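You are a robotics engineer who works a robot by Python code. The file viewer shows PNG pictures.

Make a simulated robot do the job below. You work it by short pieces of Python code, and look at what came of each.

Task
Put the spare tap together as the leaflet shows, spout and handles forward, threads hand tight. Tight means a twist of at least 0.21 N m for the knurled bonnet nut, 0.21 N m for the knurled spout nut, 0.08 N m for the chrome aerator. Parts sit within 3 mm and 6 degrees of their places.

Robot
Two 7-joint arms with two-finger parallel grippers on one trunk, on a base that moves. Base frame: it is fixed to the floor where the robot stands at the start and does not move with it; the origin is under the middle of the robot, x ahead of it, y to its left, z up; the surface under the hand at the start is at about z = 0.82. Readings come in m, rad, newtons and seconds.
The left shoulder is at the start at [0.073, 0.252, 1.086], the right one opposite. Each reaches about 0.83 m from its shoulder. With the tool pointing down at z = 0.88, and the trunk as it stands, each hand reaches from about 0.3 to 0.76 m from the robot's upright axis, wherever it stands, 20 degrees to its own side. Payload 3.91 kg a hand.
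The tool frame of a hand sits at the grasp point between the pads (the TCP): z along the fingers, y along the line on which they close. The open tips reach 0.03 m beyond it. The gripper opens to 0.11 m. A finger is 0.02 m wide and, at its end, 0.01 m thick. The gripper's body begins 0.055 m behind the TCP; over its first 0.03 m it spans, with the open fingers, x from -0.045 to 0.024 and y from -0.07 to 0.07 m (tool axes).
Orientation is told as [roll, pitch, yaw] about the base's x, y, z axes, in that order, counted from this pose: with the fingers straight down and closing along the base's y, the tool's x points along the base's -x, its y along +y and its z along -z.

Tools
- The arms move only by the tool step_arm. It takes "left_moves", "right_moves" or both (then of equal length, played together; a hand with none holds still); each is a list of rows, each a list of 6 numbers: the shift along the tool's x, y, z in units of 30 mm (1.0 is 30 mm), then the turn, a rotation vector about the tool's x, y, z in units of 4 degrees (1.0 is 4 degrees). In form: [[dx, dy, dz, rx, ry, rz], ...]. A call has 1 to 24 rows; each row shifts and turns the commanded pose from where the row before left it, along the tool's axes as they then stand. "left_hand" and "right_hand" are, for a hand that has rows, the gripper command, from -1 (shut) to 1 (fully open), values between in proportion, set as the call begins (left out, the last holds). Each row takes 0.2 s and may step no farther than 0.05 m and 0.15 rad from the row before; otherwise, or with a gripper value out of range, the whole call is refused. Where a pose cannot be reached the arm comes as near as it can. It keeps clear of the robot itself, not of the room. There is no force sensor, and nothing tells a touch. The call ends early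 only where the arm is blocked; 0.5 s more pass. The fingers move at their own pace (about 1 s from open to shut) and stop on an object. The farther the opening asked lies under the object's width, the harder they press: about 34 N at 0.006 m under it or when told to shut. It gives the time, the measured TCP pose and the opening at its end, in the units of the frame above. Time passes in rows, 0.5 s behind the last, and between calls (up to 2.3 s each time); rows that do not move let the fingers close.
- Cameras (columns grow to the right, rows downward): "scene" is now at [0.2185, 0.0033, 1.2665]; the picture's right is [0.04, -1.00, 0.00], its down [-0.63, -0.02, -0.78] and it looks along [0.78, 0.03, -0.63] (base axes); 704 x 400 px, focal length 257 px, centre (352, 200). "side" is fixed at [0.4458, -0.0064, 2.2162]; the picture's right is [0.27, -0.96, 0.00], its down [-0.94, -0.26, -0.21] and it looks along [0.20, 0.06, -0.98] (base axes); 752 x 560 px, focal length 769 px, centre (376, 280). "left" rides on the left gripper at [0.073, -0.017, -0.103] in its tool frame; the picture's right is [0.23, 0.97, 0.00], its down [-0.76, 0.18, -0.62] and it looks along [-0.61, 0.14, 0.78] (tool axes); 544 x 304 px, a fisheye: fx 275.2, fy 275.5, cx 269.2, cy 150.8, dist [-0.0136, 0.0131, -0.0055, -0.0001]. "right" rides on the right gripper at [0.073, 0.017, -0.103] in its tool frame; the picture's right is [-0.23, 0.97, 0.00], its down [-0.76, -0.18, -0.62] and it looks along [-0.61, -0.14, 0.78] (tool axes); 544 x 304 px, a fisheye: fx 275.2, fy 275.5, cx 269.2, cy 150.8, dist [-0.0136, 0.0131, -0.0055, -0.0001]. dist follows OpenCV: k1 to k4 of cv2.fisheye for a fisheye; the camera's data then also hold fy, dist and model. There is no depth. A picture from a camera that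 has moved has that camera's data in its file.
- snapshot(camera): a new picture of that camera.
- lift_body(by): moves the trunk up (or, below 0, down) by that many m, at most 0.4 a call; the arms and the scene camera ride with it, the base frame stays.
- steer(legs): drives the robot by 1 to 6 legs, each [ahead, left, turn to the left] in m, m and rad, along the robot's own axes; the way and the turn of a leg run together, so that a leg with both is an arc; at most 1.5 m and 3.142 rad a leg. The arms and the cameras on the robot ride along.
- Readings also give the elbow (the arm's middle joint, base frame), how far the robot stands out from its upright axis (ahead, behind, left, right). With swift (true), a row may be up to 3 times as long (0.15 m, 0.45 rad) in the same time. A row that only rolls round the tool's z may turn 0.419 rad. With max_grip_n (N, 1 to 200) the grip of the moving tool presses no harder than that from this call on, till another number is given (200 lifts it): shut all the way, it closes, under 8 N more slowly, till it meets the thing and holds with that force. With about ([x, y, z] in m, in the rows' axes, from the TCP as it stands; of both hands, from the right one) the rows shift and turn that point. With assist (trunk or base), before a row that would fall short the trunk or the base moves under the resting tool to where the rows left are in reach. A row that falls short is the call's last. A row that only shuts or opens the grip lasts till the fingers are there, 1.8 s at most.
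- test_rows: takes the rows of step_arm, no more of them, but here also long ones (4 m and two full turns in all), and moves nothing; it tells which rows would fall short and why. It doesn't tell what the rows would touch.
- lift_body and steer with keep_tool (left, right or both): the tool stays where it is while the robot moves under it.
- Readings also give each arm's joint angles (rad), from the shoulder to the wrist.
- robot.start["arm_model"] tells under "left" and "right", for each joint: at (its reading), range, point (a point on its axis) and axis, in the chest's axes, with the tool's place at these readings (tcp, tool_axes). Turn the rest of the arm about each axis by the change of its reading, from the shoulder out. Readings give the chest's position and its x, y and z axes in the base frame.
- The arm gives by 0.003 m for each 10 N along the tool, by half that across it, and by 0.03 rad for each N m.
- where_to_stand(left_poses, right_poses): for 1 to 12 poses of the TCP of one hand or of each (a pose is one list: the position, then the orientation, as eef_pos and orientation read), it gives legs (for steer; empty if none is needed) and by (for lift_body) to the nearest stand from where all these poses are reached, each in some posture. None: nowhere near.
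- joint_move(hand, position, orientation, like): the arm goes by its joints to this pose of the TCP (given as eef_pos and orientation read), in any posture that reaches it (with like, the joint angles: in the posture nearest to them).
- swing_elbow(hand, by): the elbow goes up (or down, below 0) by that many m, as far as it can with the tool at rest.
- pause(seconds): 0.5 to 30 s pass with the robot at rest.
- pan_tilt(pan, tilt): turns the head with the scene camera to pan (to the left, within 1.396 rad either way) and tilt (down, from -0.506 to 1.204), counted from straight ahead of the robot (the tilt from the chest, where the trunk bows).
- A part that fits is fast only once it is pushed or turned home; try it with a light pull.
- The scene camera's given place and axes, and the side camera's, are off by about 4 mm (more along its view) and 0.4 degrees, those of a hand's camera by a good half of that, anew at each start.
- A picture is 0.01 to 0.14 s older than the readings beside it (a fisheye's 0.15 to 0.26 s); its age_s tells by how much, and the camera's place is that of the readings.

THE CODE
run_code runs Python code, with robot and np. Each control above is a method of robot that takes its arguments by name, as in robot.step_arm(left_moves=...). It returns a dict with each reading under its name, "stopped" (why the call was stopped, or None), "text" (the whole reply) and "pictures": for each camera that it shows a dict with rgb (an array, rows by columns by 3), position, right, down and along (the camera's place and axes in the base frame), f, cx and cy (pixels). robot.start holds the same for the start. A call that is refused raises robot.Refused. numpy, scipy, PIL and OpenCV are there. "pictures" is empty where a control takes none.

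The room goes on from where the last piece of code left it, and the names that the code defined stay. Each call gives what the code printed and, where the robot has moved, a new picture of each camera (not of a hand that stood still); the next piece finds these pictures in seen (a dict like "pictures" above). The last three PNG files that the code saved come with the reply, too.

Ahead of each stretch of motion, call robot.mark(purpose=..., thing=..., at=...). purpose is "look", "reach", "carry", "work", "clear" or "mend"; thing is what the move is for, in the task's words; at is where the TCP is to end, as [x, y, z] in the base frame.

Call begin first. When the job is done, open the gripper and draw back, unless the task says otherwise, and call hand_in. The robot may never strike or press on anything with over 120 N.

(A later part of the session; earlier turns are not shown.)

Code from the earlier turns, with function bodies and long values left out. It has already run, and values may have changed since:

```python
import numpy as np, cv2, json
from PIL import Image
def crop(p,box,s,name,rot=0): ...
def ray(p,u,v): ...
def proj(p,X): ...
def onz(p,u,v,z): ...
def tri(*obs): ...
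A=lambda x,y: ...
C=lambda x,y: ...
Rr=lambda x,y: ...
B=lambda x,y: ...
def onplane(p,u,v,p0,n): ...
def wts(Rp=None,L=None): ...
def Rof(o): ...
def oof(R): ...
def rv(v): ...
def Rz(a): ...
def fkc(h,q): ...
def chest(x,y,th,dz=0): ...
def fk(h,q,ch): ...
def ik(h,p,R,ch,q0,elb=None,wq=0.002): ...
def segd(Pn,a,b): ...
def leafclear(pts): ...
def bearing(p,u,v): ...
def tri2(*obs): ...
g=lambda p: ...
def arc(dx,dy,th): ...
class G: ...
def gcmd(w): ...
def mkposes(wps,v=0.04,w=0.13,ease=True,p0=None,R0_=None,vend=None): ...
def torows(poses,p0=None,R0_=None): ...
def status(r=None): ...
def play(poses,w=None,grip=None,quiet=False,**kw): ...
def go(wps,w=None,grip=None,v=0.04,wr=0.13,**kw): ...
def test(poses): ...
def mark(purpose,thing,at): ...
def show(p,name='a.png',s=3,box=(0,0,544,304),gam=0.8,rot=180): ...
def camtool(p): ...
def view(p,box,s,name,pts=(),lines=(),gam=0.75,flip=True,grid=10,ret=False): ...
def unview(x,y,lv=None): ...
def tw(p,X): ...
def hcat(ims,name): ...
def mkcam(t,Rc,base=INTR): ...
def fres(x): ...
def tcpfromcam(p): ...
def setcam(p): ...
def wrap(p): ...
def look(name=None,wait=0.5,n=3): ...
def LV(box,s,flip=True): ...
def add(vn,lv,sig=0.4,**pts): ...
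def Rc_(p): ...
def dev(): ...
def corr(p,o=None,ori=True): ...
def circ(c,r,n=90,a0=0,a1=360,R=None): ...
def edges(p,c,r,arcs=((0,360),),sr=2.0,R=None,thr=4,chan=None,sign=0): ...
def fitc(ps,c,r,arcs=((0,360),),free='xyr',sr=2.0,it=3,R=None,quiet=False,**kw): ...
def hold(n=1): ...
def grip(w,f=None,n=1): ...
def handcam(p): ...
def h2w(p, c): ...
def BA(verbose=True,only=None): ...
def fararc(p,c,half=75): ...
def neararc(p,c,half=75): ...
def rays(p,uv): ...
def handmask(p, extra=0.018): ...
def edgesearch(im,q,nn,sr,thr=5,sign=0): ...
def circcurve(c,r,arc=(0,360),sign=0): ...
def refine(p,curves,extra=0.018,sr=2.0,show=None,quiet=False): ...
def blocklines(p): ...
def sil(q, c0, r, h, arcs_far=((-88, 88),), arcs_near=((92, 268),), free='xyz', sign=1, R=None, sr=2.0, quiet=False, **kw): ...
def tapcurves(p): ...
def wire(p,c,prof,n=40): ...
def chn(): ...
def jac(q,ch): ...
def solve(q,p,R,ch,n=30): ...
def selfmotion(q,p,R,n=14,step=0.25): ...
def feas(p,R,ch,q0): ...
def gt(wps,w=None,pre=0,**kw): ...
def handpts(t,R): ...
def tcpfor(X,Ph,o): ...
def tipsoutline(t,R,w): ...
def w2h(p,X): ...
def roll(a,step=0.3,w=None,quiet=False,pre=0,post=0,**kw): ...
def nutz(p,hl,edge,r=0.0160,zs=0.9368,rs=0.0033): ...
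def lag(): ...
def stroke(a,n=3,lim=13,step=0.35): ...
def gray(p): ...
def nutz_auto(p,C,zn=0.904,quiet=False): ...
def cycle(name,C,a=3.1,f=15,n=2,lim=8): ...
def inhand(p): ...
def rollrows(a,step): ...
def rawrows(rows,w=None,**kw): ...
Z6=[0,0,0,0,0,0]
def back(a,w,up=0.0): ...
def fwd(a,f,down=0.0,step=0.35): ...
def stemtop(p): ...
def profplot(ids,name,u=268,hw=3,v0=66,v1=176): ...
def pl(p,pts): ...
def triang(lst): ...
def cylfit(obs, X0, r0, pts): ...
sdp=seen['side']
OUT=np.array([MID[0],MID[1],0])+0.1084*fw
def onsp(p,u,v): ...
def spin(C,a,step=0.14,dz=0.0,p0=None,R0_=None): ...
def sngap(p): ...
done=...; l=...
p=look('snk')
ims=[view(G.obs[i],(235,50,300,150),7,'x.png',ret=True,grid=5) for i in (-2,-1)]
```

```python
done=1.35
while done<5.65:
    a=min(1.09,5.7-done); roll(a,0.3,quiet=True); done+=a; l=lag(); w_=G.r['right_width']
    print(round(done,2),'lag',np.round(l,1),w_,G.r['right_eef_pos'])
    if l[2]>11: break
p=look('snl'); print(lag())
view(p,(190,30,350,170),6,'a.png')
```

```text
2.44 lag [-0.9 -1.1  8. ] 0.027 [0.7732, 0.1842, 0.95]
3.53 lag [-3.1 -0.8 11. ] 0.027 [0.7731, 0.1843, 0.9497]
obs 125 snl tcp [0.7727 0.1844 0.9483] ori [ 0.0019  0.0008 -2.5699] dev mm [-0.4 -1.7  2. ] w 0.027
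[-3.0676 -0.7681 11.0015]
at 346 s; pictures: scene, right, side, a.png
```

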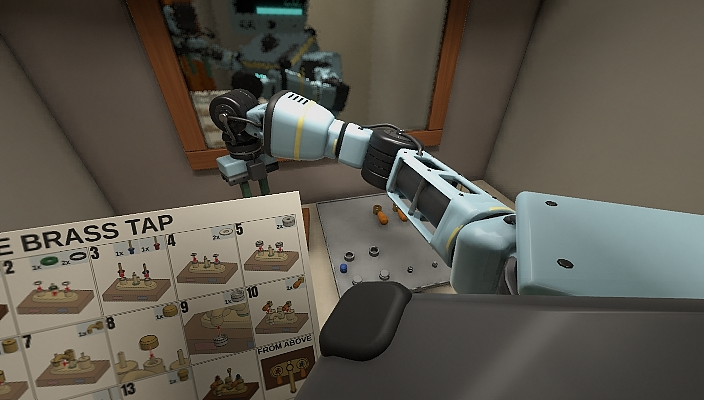

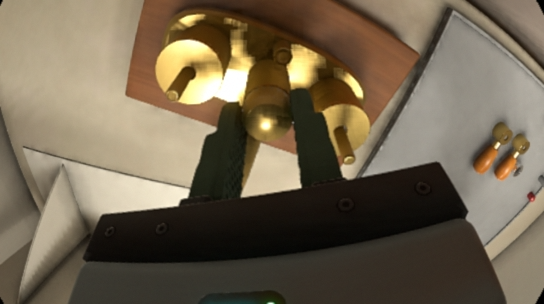

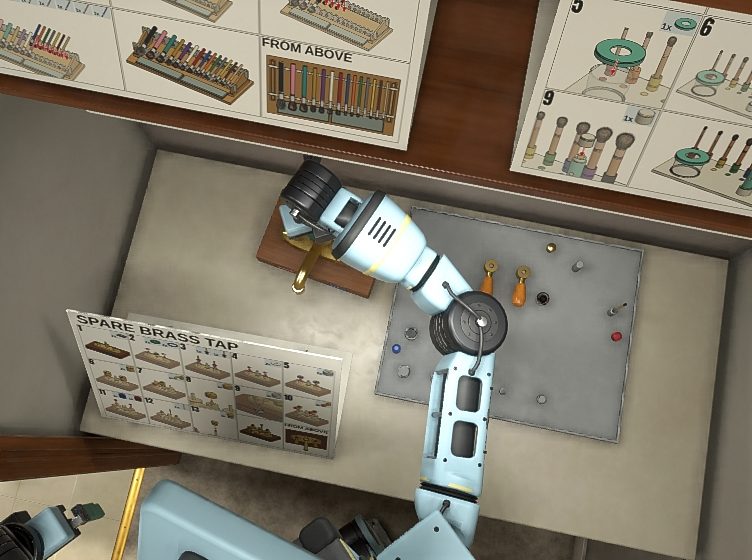

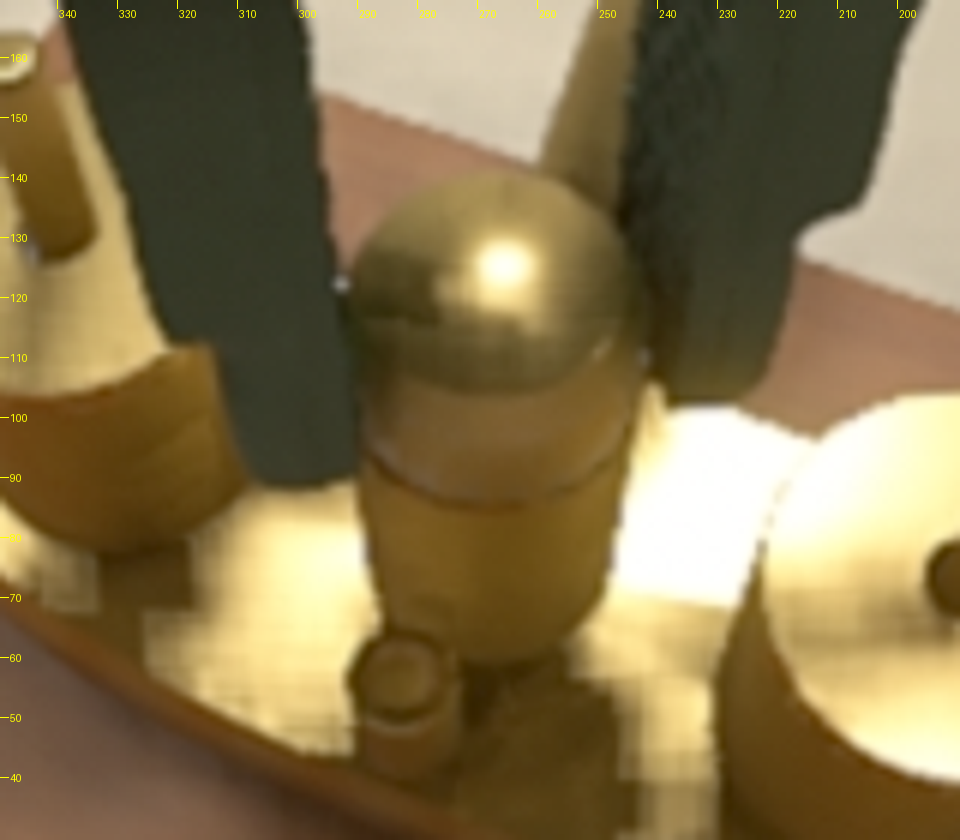

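```python
def spoutyaw(sdp,show=None):
    # offset of the side camera from the block's near corners, then the outlet's bright rim
    g_=sdp['rgb'].astype(float)
    zt=0.926
    u0=np.array(proj(sdp,np.r_[OUT[:2],zt]))
    return u0
sd2=robot.snapshot(camera='side')['pictures']['side']
a=view(sdp,(270,250,330,305),10,'x.png',flip=False,grid=5,ret=True,lines=wire(sdp,OUT,[(0.9264,0.0105),(0.9434,0.0105)]))
b=view(sd2,(270,250,330,305),10,'x.png',flip=False,grid=5,ret=True,lines=wire(sd2,OUT,[(0.909,0.0105),(0.926,0.0105)]))
hcat([a,b],'a.png')
```

```text
at 346 s; pictures: a.png
```

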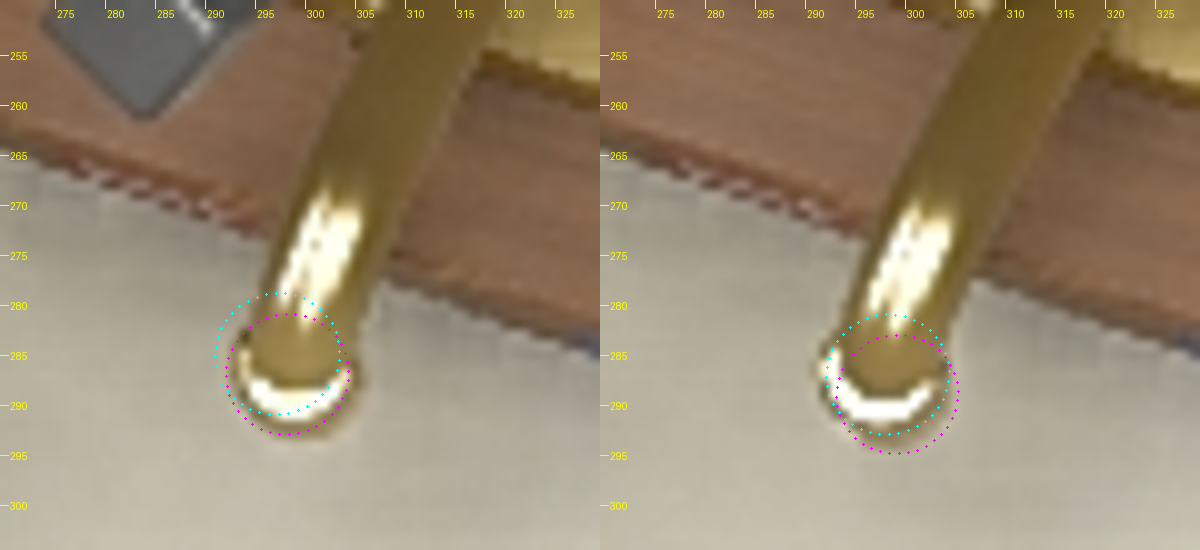

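```python
def spang(sd_=None):
    sd_=sd_ or robot.snapshot(camera='side')['pictures']['side']
    im=sd_['rgb'].astype(float)
    # gold mask (blue much lower than red) or saturated highlight, rows beyond the block's edge
    sub=im[279:297,280:320]
    m=np.clip(((sub[...,0]-sub[...,2])-35)/25,0,1); m=np.maximum(m,np.clip((sub.min(2)-205)/20,0,1))
    m=m[4:]; m[:, 32:]=0
    vv,uu=np.mgrid[283:297,280:320]
    cu,cv=(m*uu).sum()/m.sum(),(m*vv).sum()/m.sum()
    return round(cu,2),round(cv,2),round(m.sum(),1)
print(spang(sdp),spang(sd2))
for k in range(2):
    roll(0.2,0.1,quiet=True); l=lag(); w_=G.r['right_width']
    robot.pause(seconds=0.5) if False else None
    s_=spang(); print('lag',np.round(l,1),w_,s_)
    if l[2]>16 or abs(s_[0]-spang(sd2)[0])>1.5: break
p=look('snm'); print(lag())
ims=[view(G.obs[i],(235,50,300,150),7,'x.png',ret=True,grid=5) for i in (-2,-1)]
hcat(ims,'a.png')
```

```text
(np.float64(299.41), np.float64(287.26), np.float64(113.1)) (np.float64(298.36), np.float64(287.41), np.float64(108.0))
lag [-2.2  0.2 11. ] 0.027 (np.float64(297.96), np.float64(287.42), np.float64(108.7))
lag [-1.6 -2.3  8. ] 0.027 (np.float64(297.42), np.float64(287.36), np.float64(111.5))
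obs 126 snm tcp [0.7747 0.1839 0.9471] ori [ 0.0038  0.002  -2.9699] dev mm [ 1.6 -2.2  0.8] w 0.027
[-1.643  -2.3023  7.998 ]
at 348 s; pictures: scene, right, side, a.png
```

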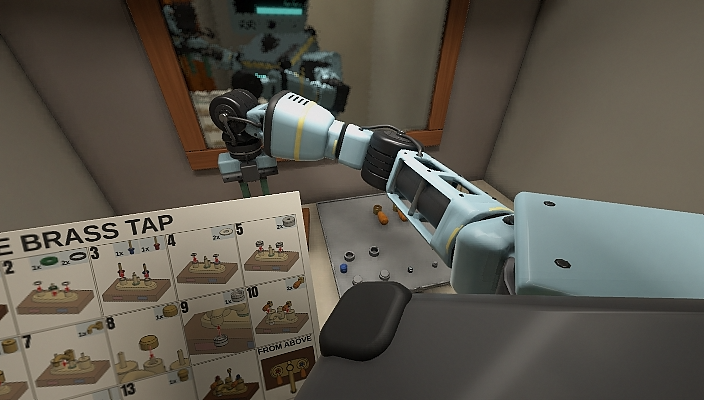

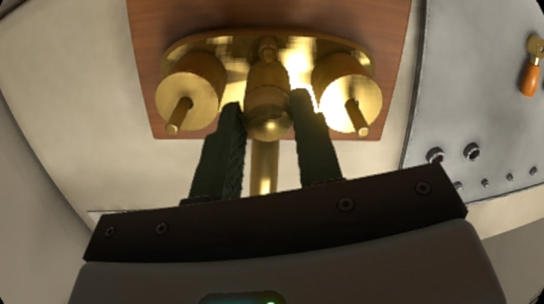

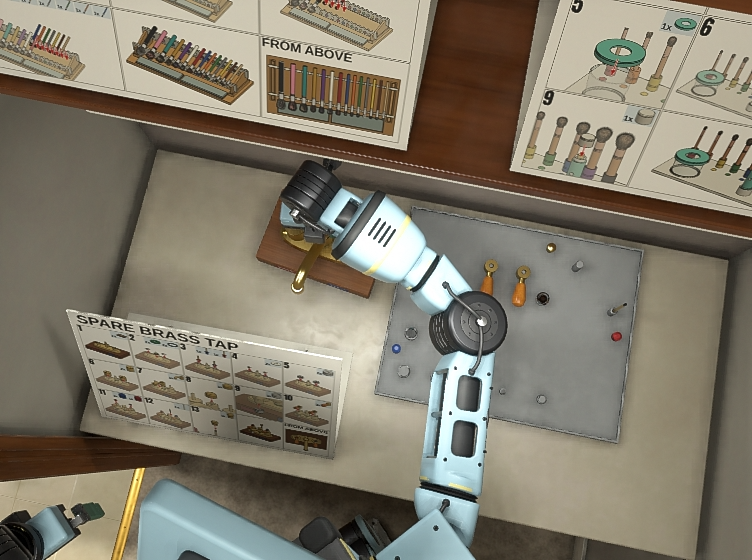

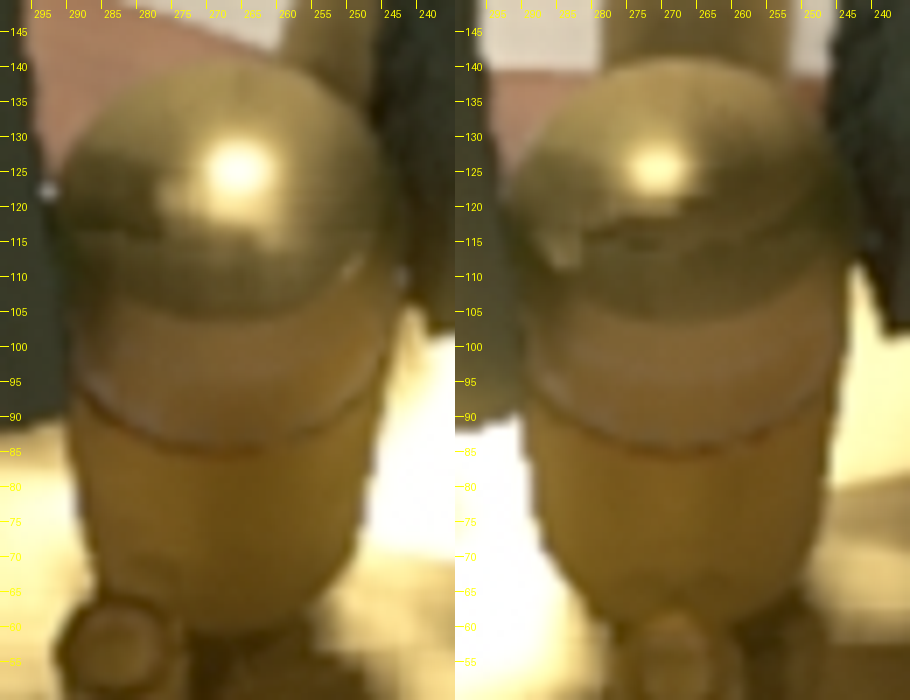

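```python
left=1.75
while left>0.05:
    a=min(0.35,left); roll(a,0.18,quiet=True); left-=a; l=lag(); w_=G.r['right_width']
    s_=spang(); print('lag',np.round(l,1),w_,G.r['right_eef_pos'],[float(x) for x in s_])
    if l[2]>16 or s_[0]<294.5: break
p=look('snn'); print(lag())
ims=[view(G.obs[i],(235,50,300,150),7,'x.png',ret=True,grid=5) for i in (-2,-1)]
hcat(ims,'a.png')
```

```text
lag [-4.1 -0.2  7.8] 0.027 [0.7737, 0.1841, 0.9487] [296.97, 287.31, 110.2]
lag [-2.2  0.2  7.8] 0.027 [0.7738, 0.1841, 0.9486] [296.76, 287.31, 115.2]
lag [-3.6 -0.4 10.8] 0.027 [0.7738, 0.1841, 0.9486] [296.29, 287.12, 103.5]
lag [-3.8  1.8  7.8] 0.027 [0.7738, 0.1841, 0.9485] [295.68, 286.97, 109.1]
lag [-1.   3.   5.8] 0.027 [0.7738, 0.1841, 0.9484] [295.01, 286.94, 99.1]
obs 127 snn tcp [0.7722 0.1849 0.9486] ori [0.0005 0.0009 1.5555] dev mm [-0.9 -1.2  2.3] w 0.027
[-0.9842  1.0156  3.8142]
at 352 s; pictures: scene, right, side, a.png
```

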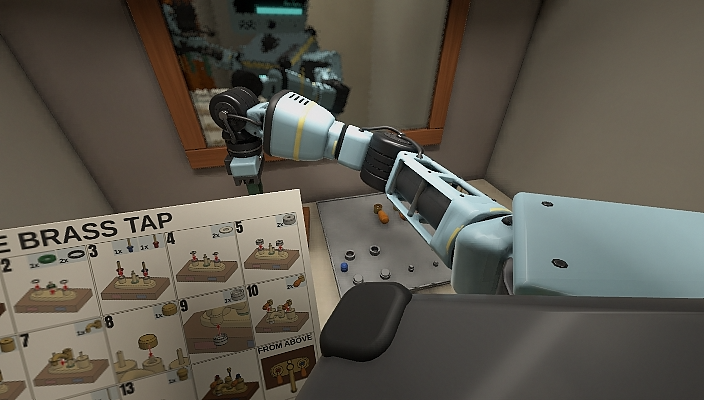

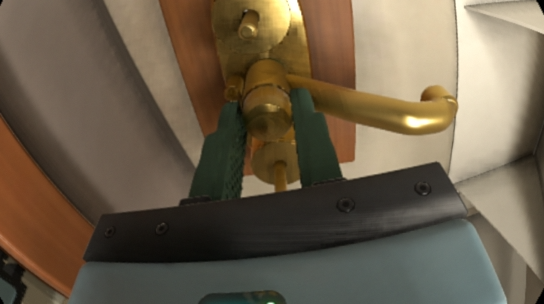

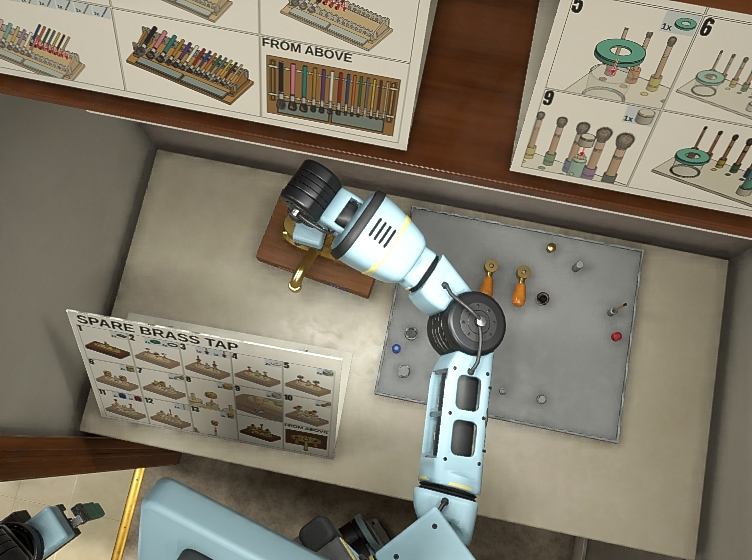

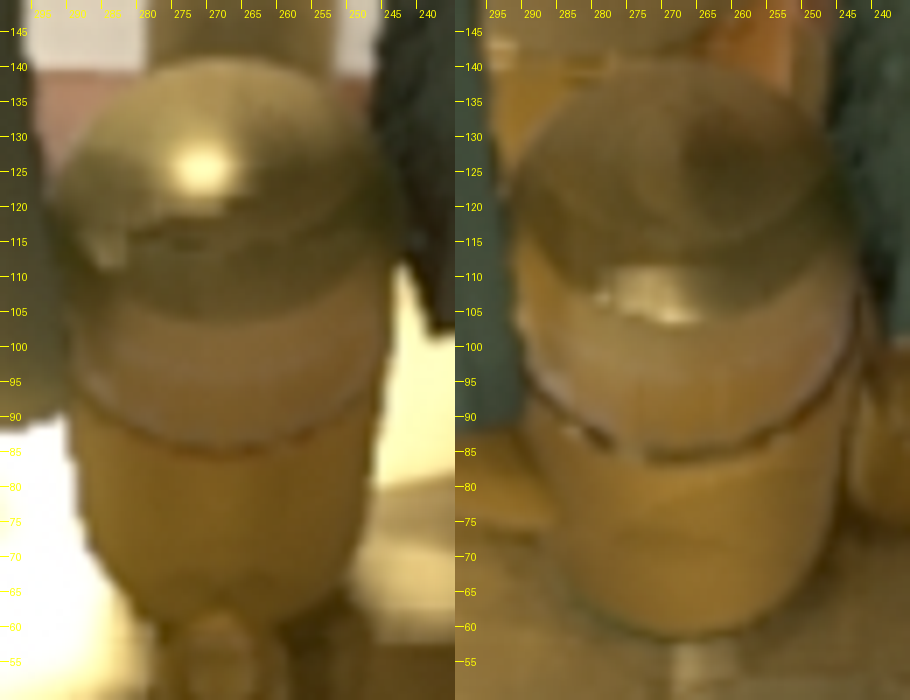

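```python
print(oof(G.R),G.p)
ycur=-4.72
back(2.40,0.036,up=0.002)      # to yaw -2.32
mark('mend','spout',list(G.p))
rawrows([Z6]+rollrows(-0.24,0.08),w=0.10); status(); print(spang(),oof(G.R))
p=look('spush')
view(p,(100,0,440,230),3,'a.png')
```

```text
[0.     0.     1.5532] [0.7731 0.1861 0.9463]
t 356.0 pos [0.7737 0.1842 0.9499] ori [-0.001, -0.003, -2.086] w 0.0994 | err mm [ 0.6 -1.9  1.6] mrad [-2.  2.  4.] 
   q [2.059, 0.908, -1.269, 1.264, -1.681, 1.806, 0.197] elb [0.6538, -0.0901, 1.072] chest [0.1104, 0.0186, 1.0883] 
(np.float64(294.66), np.float64(286.85), np.float64(95.7)) [ 0.    0.   -2.09]
obs 128 spush tcp [0.7742 0.1856 0.9495] ori [-0.0026 -0.0038 -2.0868] dev mm [ 1.1 -0.5  1.2] w 0.0994
at 357 s; pictures: scene, right, side, a.png
```

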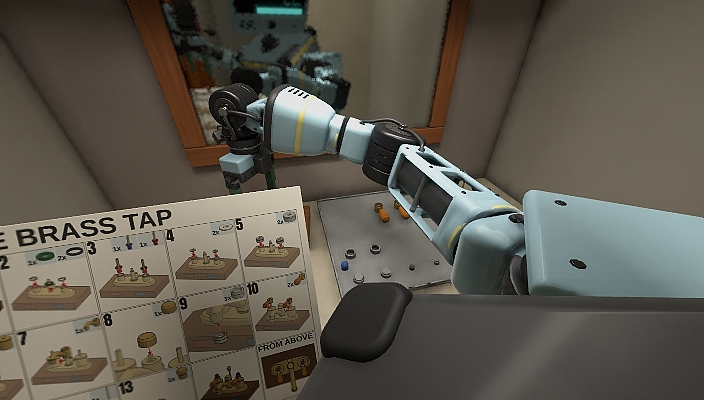

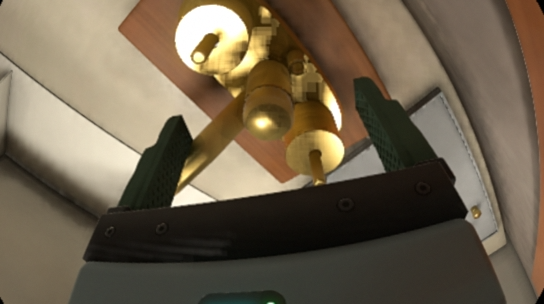

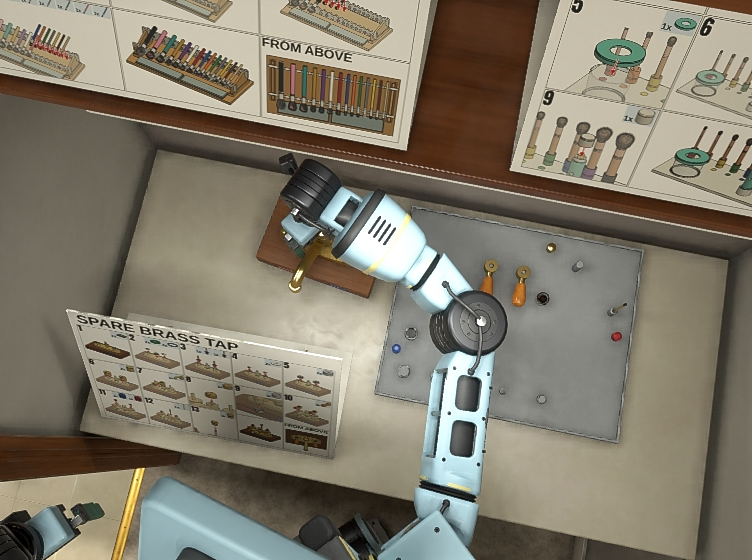

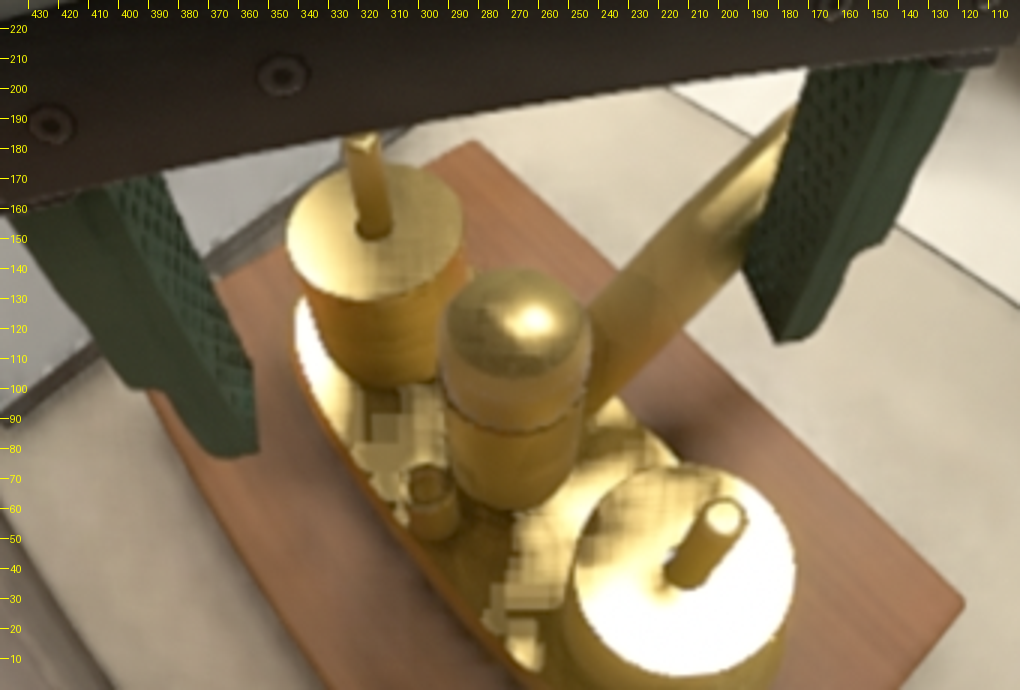

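```python
roll(-0.12,0.04,quiet=True); s_=spang(); print(lag(),s_)
need=(303.0-s_[0])*0.0166
if s_[0]>296 and 0.012<need<0.12:
    roll(-need,0.04,quiet=True); s_=spang(); print(lag(),s_)
print(oof(G.R))
```

```text
[14.8391 -0.8942 -7.9649] (np.float64(296.3), np.float64(287.02), np.float64(105.9))
[ 16.9313  -6.1917 -14.2286] (np.float64(302.56), np.float64(288.36), np.float64(128.4))
[ 0.      0.     -1.8588]
at 358 s; pictures: scene, right, side
```

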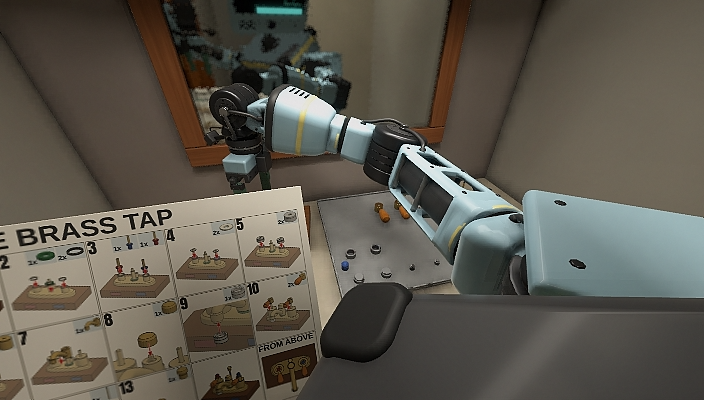

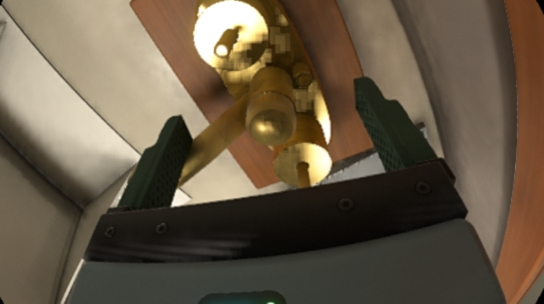

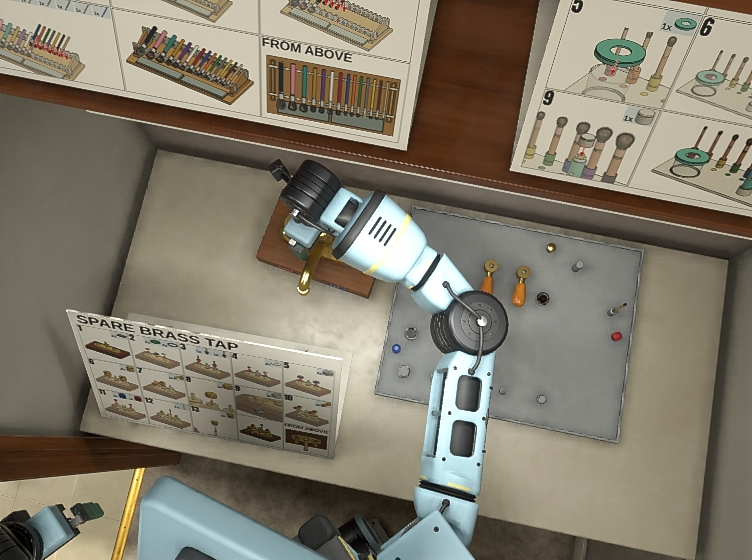

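```python
roll(0.16,0.16,quiet=True); print(lag(),spang())
mark('work','spout nut',list(G.p))
fwd(0.5,25,down=0.002,step=0.2); l=lag(); print('lag',np.round(l,1),G.r['right_width'],spang())
p=look('sno'); print(lag())
left=2.15
while left>0.05 and l[2]<16:
    a=min(0.43,left); roll(a,0.22,quiet=True); left-=a; l=lag(); w_=G.r['right_width']
    s_=spang(); print(round(left,2),'lag',np.round(l,1),w_,G.r['right_eef_pos'],[float(x) for x in s_])
p=look('snp'); print(lag())
ims=[view(G.obs[i],(235,50,300,150),7,'x.png',ret=True,grid=5) for i in (127,-2,-1)]
hcat(ims,'a.png')
```

```text
[-3.5701 -0.5046  0.783 ] (np.float64(304.44), np.float64(288.36), np.float64(124.4))
lag [-0.1 -5.  10.8] 0.0273 (np.float64(303.07), np.float64(288.42), np.float64(129.1))
obs 129 sno tcp [0.7727 0.1846 0.9489] ori [ 0.0042  0.     -2.5127] dev mm [-0.4 -1.5  2.6] w 0.0273
[-0.6705 -4.1893  7.7755]
1.72 lag [ 2.6 -2.5  9.8] 0.0266 [0.7737, 0.185, 0.948] [301.07, 287.72, 107.4]
1.29 lag [ 4.2 -4.1 10.6] 0.027 [0.7733, 0.1849, 0.9479] [300.06, 287.8, 118.7]
0.86 lag [ 3.2 -2.5 10.6] 0.027 [0.7739, 0.1851, 0.9475] [298.97, 287.49, 111.0]
0.43 lag [ 0.5 -3.1 11.6] 0.0274 [0.7743, 0.185, 0.9474] [298.38, 287.33, 106.6]
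0.0 lag [ 0.  -1.   6.6] 0.0274 [0.7735, 0.1849, 0.9478] [297.0, 287.33, 111.7]
obs 130 snp tcp [0.7738 0.1857 0.9461] ori [-0.0014  0.0012  1.6198] dev mm [ 0.7 -0.4 -0.2] w 0.0274
[ 0.0908 -1.9979  3.5947]
at 368 s; pictures: scene, right, side, a.png
```

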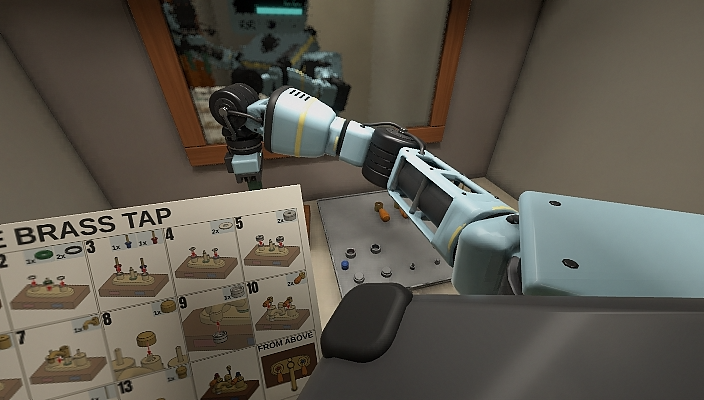

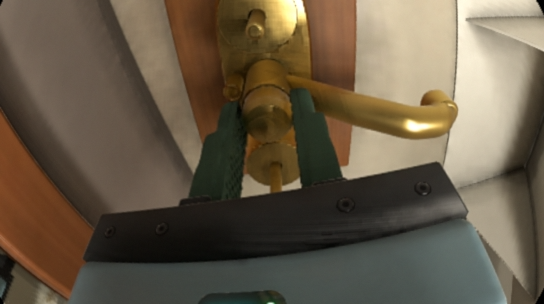

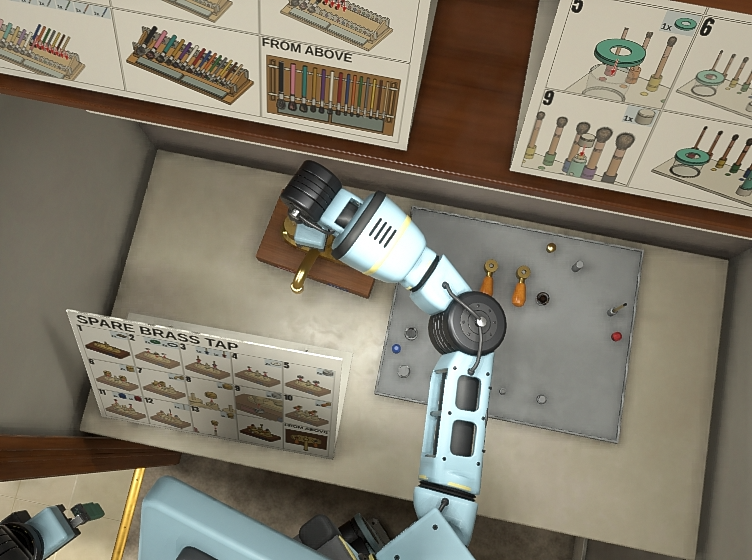

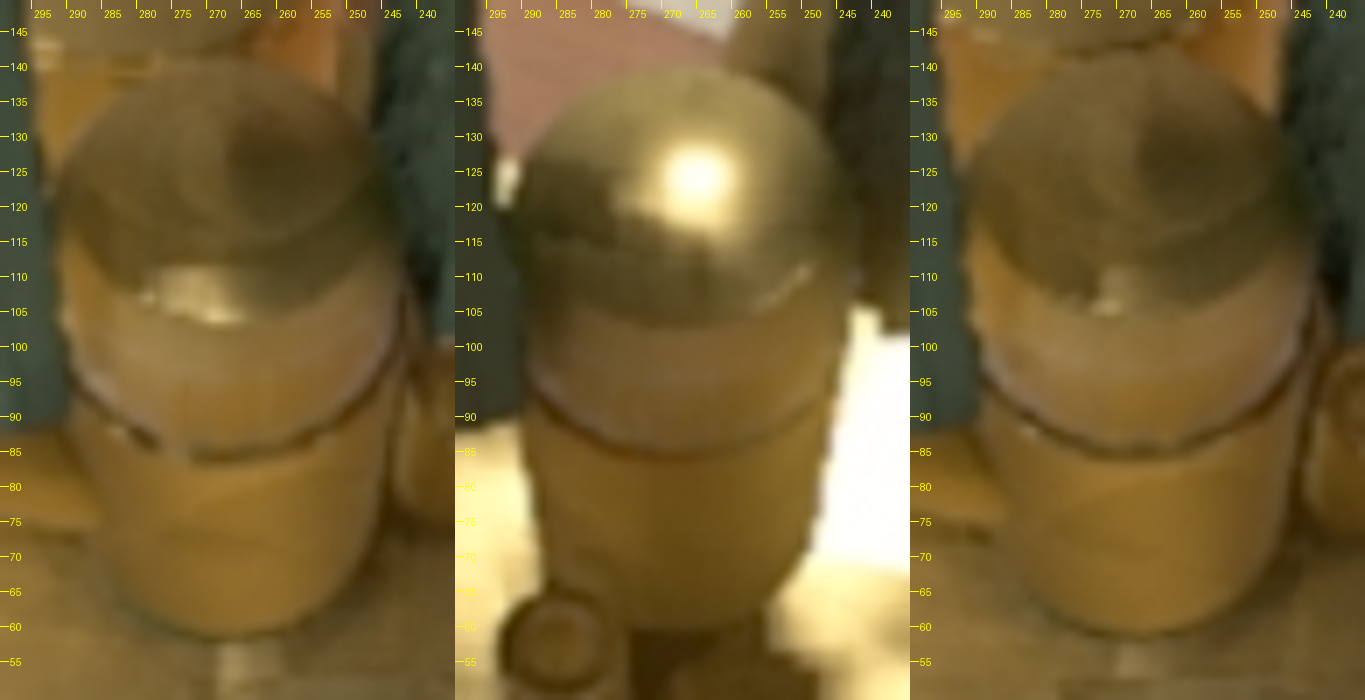

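```python
print(G.r['right_joint angles'],lag())
rawrows([Z6]+rollrows(0.10,0.05),w=0,max_grip_n=36); print(lag(),G.r['right_width'],G.r['right_joint angles'],spang())
robot.pause(seconds=0.5) if False else None
p=look('snq'); print(lag(),G.r['right_joint angles'])
```

```text
[2.026, 0.904, -1.206, 1.276, -1.717, 1.831, 2.777] [ 0.0908 -1.9979  3.5947]
[-0.1983 -3.9951 13.5947] 0.0272 [2.023, 0.904, -1.201, 1.278, -1.721, 1.833, 2.869] (np.float64(295.93), np.float64(287.04), np.float64(101.9))
obs 131 snq tcp [0.7732 0.1861 0.9468] ori [-0.0028  0.0014  1.5239] dev mm [ 0.1 -0.   0.5] w 0.0272
[ 0.7863 -4.0474  6.5927] [2.023, 0.904, -1.201, 1.278, -1.721, 1.833, 2.876]
at 369 s; pictures: scene, right, side
```

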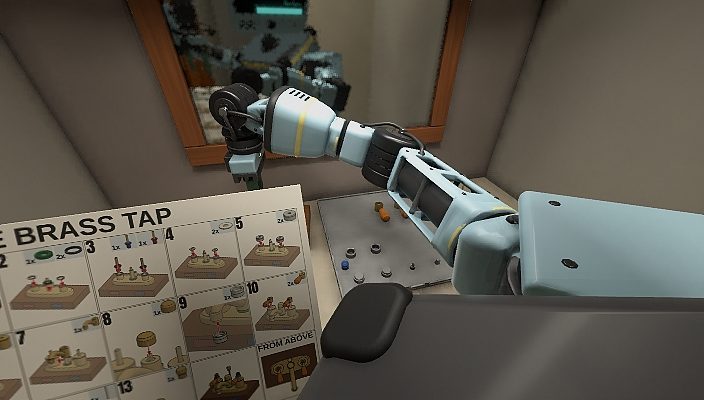

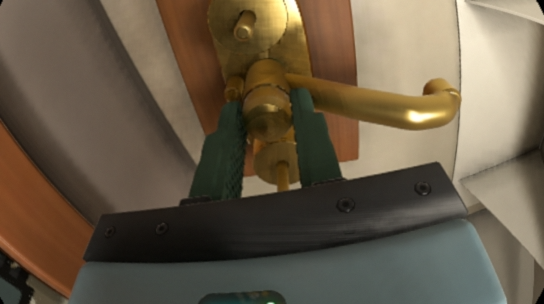

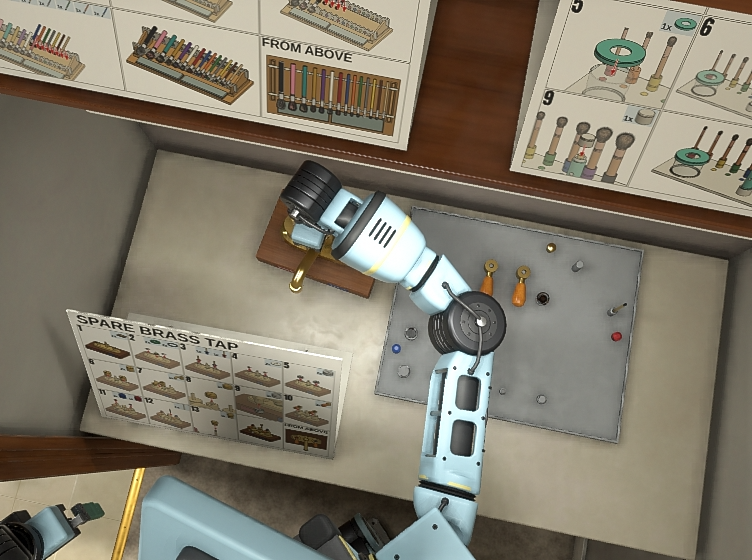

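```python
y_=oof(G.R)[2]-2*np.pi; print(y_)
mark('mend','spout',list(G.p+[0,0,0.002]))
back(-2.32-y_,0.036,up=0.002)
rawrows([Z6]+rollrows(-0.25,0.125)+rollrows(-0.16,0.04),w=0.10); s_=spang(); print(lag(),s_,oof(G.R))
```

```text
-4.768779999999996
[ 15.1314  -2.2453 -10.9773] (np.float64(298.48), np.float64(287.84), np.float64(123.4)) [ 0.    0.   -1.91]
at 374 s; pictures: scene, right, side
```

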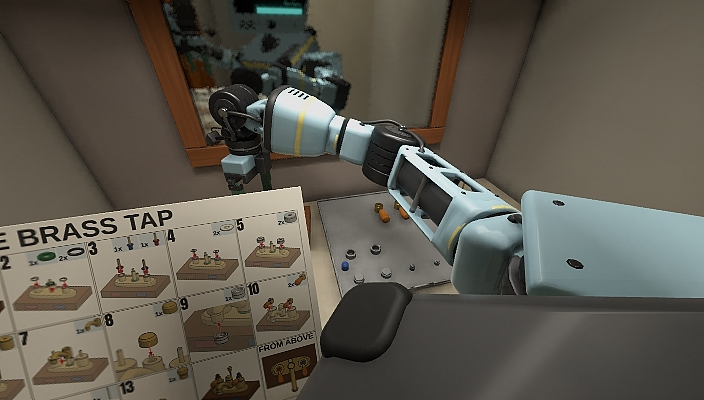

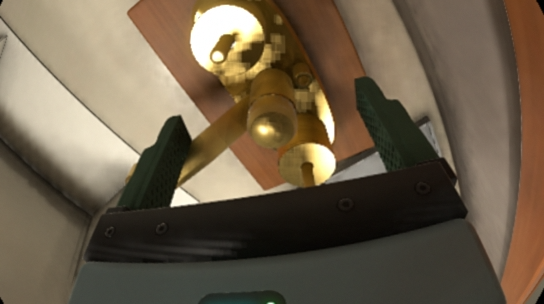

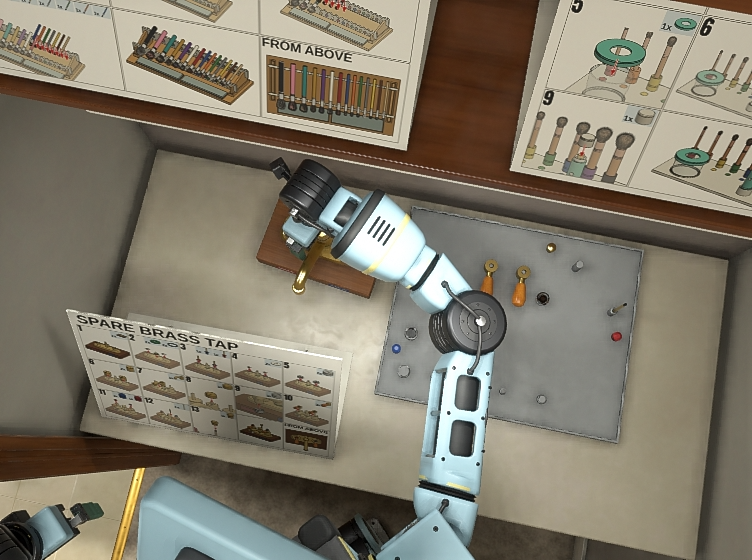

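```python
for k in range(4):
    s_=spang(); print(s_)
    if s_[0]>300.6: break
    if k>=1 and s_[0]<300.3: roll(-0.015,0.04,quiet=True)
    else: robot.pause(seconds=0.5)
roll(0.16,0.16,quiet=True); print(lag(),spang(),oof(G.R))
```

```text
(np.float64(298.45), np.float64(287.83), np.float64(124.1))
(np.float64(299.7), np.float64(287.75), np.float64(116.8))
(np.float64(300.48), np.float64(287.99), np.float64(121.2))
(np.float64(301.62), np.float64(288.35), np.float64(128.7))
[-0.969  -4.0076  3.998 ] (np.float64(301.67), np.float64(288.34), np.float64(124.6)) [ 0.     0.    -2.055]
at 376 s; pictures: scene, right, side
```

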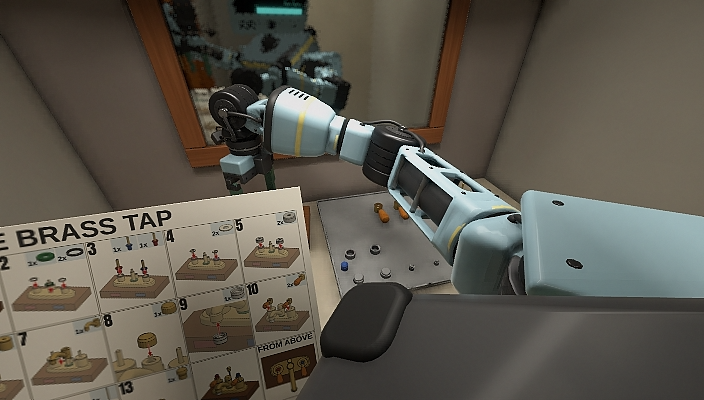

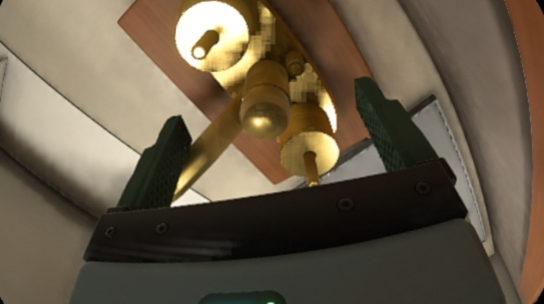

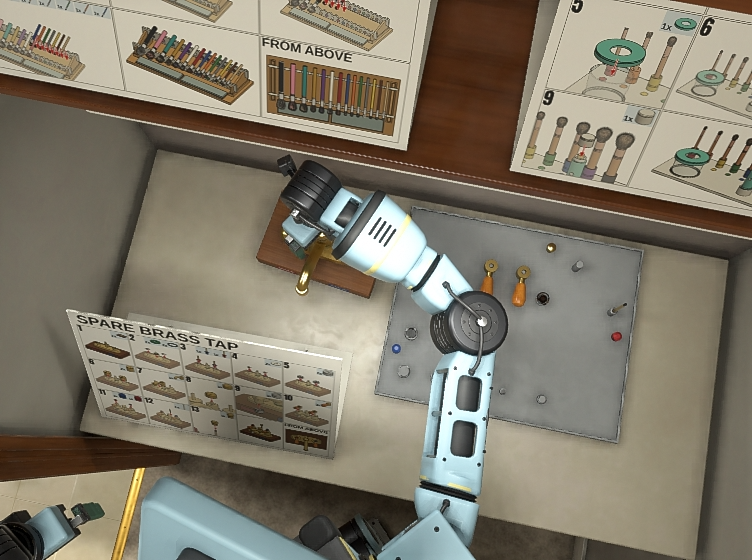

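```python
mark('work','spout nut',list(G.p))
rawrows([Z6]+rollrows(0.25,0.25),w=0,max_grip_n=32); print(lag(),G.r['right_width'])
mark('clear','spout nut',[G.p[0],G.p[1],0.99])
rawrows([Z6],w=0.036); print(lag(),spang(),oof(G.R))
p=look('snr',wait=0.5)
```

```text
[-1.3311 -1.4928 12.    ] 0.0268
[-0.5217 -3.5676  1.997 ] (np.float64(300.81), np.float64(288.03), np.float64(119.9)) [ 0.     0.    -2.305]
obs 132 snr tcp [0.7727 0.1846 0.9483] ori [ 0.0031 -0.0013 -2.3037] dev mm [-0.4 -1.5  0. ] w 0.0357
at 378 s; pictures: scene, right, side
```

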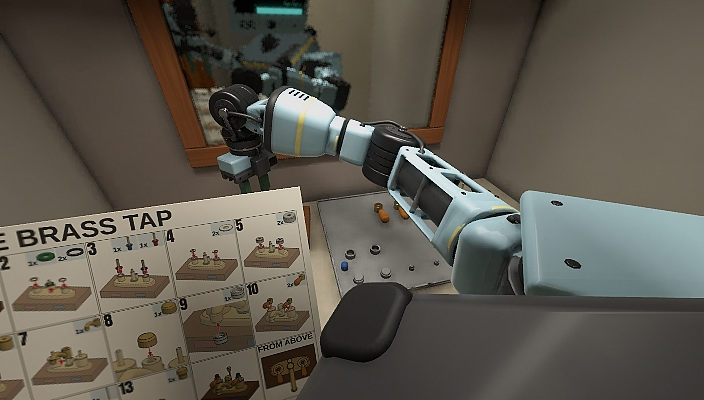

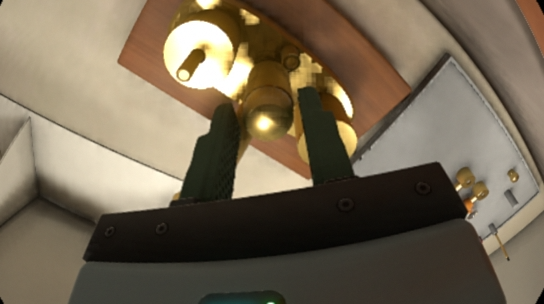

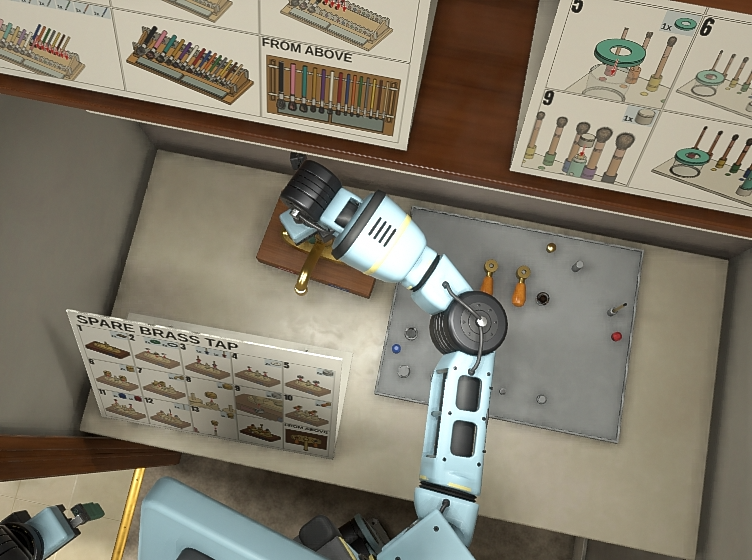

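```python
for i in (123,124,125,126,127,130,131,132):
    o=G.obs[i]
    if 'tr' not in o:
        try: refine(o,tapcurves(o),extra=0.03)
        except Exception as e: print(i,e)
a=view(G.obs[118],(55,25,175,125),6,'x.png',ret=True,lines=wire(G.obs[118],OUT,[(0.909,0.0105),(0.926,0.0105)]))
b=view(G.obs[130],(370,70,490,170),6,'x.png',ret=True)
hcat([a,b],'a.png')
a=view(G.obs[81],(225,150,275,200),12,'x.png',ret=True,grid=5)
b=view(G.obs[102],(375,130,425,180),12,'x.png',ret=True,grid=5)
hcat([a,b],'b.png')
ims=[view(G.obs[i],(0,0,544,304),1.5,'x.png',ret=True,flip=False,grid=50) if False else Image.fromarray(G.obs[i]['rgb']).resize((816,456),Image.LANCZOS) for i in (125,126,130,128)]
im=Image.new('RGB',(1632,912)); [im.paste(x,(816*(k%2),456*(k//2))) for k,x in enumerate(ims)]; im.save('c.png')
```

```text
refine [-0.1 -0.3 -0.5 -0.2  0.6  1.2] n 80 med 0.13 bias [(0, 32, 0.02), (1, 9, 0.03), (2, 39, 0.04)]
  refine [-0.   0.3 -0.9  0.7 -0.  -0.1] n 57 med 0.08 bias [(0, 20, 0.04), (1, 14, 0.0), (2, 23, 0.07)]
  refine [ 0.   0.3 -0.7  0.6 -0.2  0.5] n 49 med 0.16 bias [(0, 24, 0.08), (1, 25, 0.07)]
  refine [-0.1  0.8  0.4  0.6  0.   1. ] n 87 med 0.12 bias [(0, 38, -0.03), (1, 39, 0.03), (2, 10, -0.02)]
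  refine [ 0.9  0.2  0.4 -0.1 -0.9  0.3] n 24 med 0.06 bias [(1, 21, -0.0), (3, 1, 1.06), (4, 2, -0.13)]
  refine [ 0.3 -0.  -0.  -0.1 -0.3  0. ] n 38 med 0.09 bias [(1, 21, -0.01), (3, 17, 0.07)]
  refine [ 0.9 -0.1 -0.7 -0.4 -0.7 -0.5] n 45 med 0.09 bias [(0, 2, 0.43), (1, 21, 0.04), (3, 21, 0.1), (4, 1, -0.28)]
  refine [ 1.   1.   0.3  1.2 -1.2 -0.1] n 48 med 0.17 bias [(0, 16, -0.15), (1, 6, -0.03), (2, 18, -0.08), (3, 8, 0.78)]
at 378 s; pictures: a.png, b.png, c.png
```

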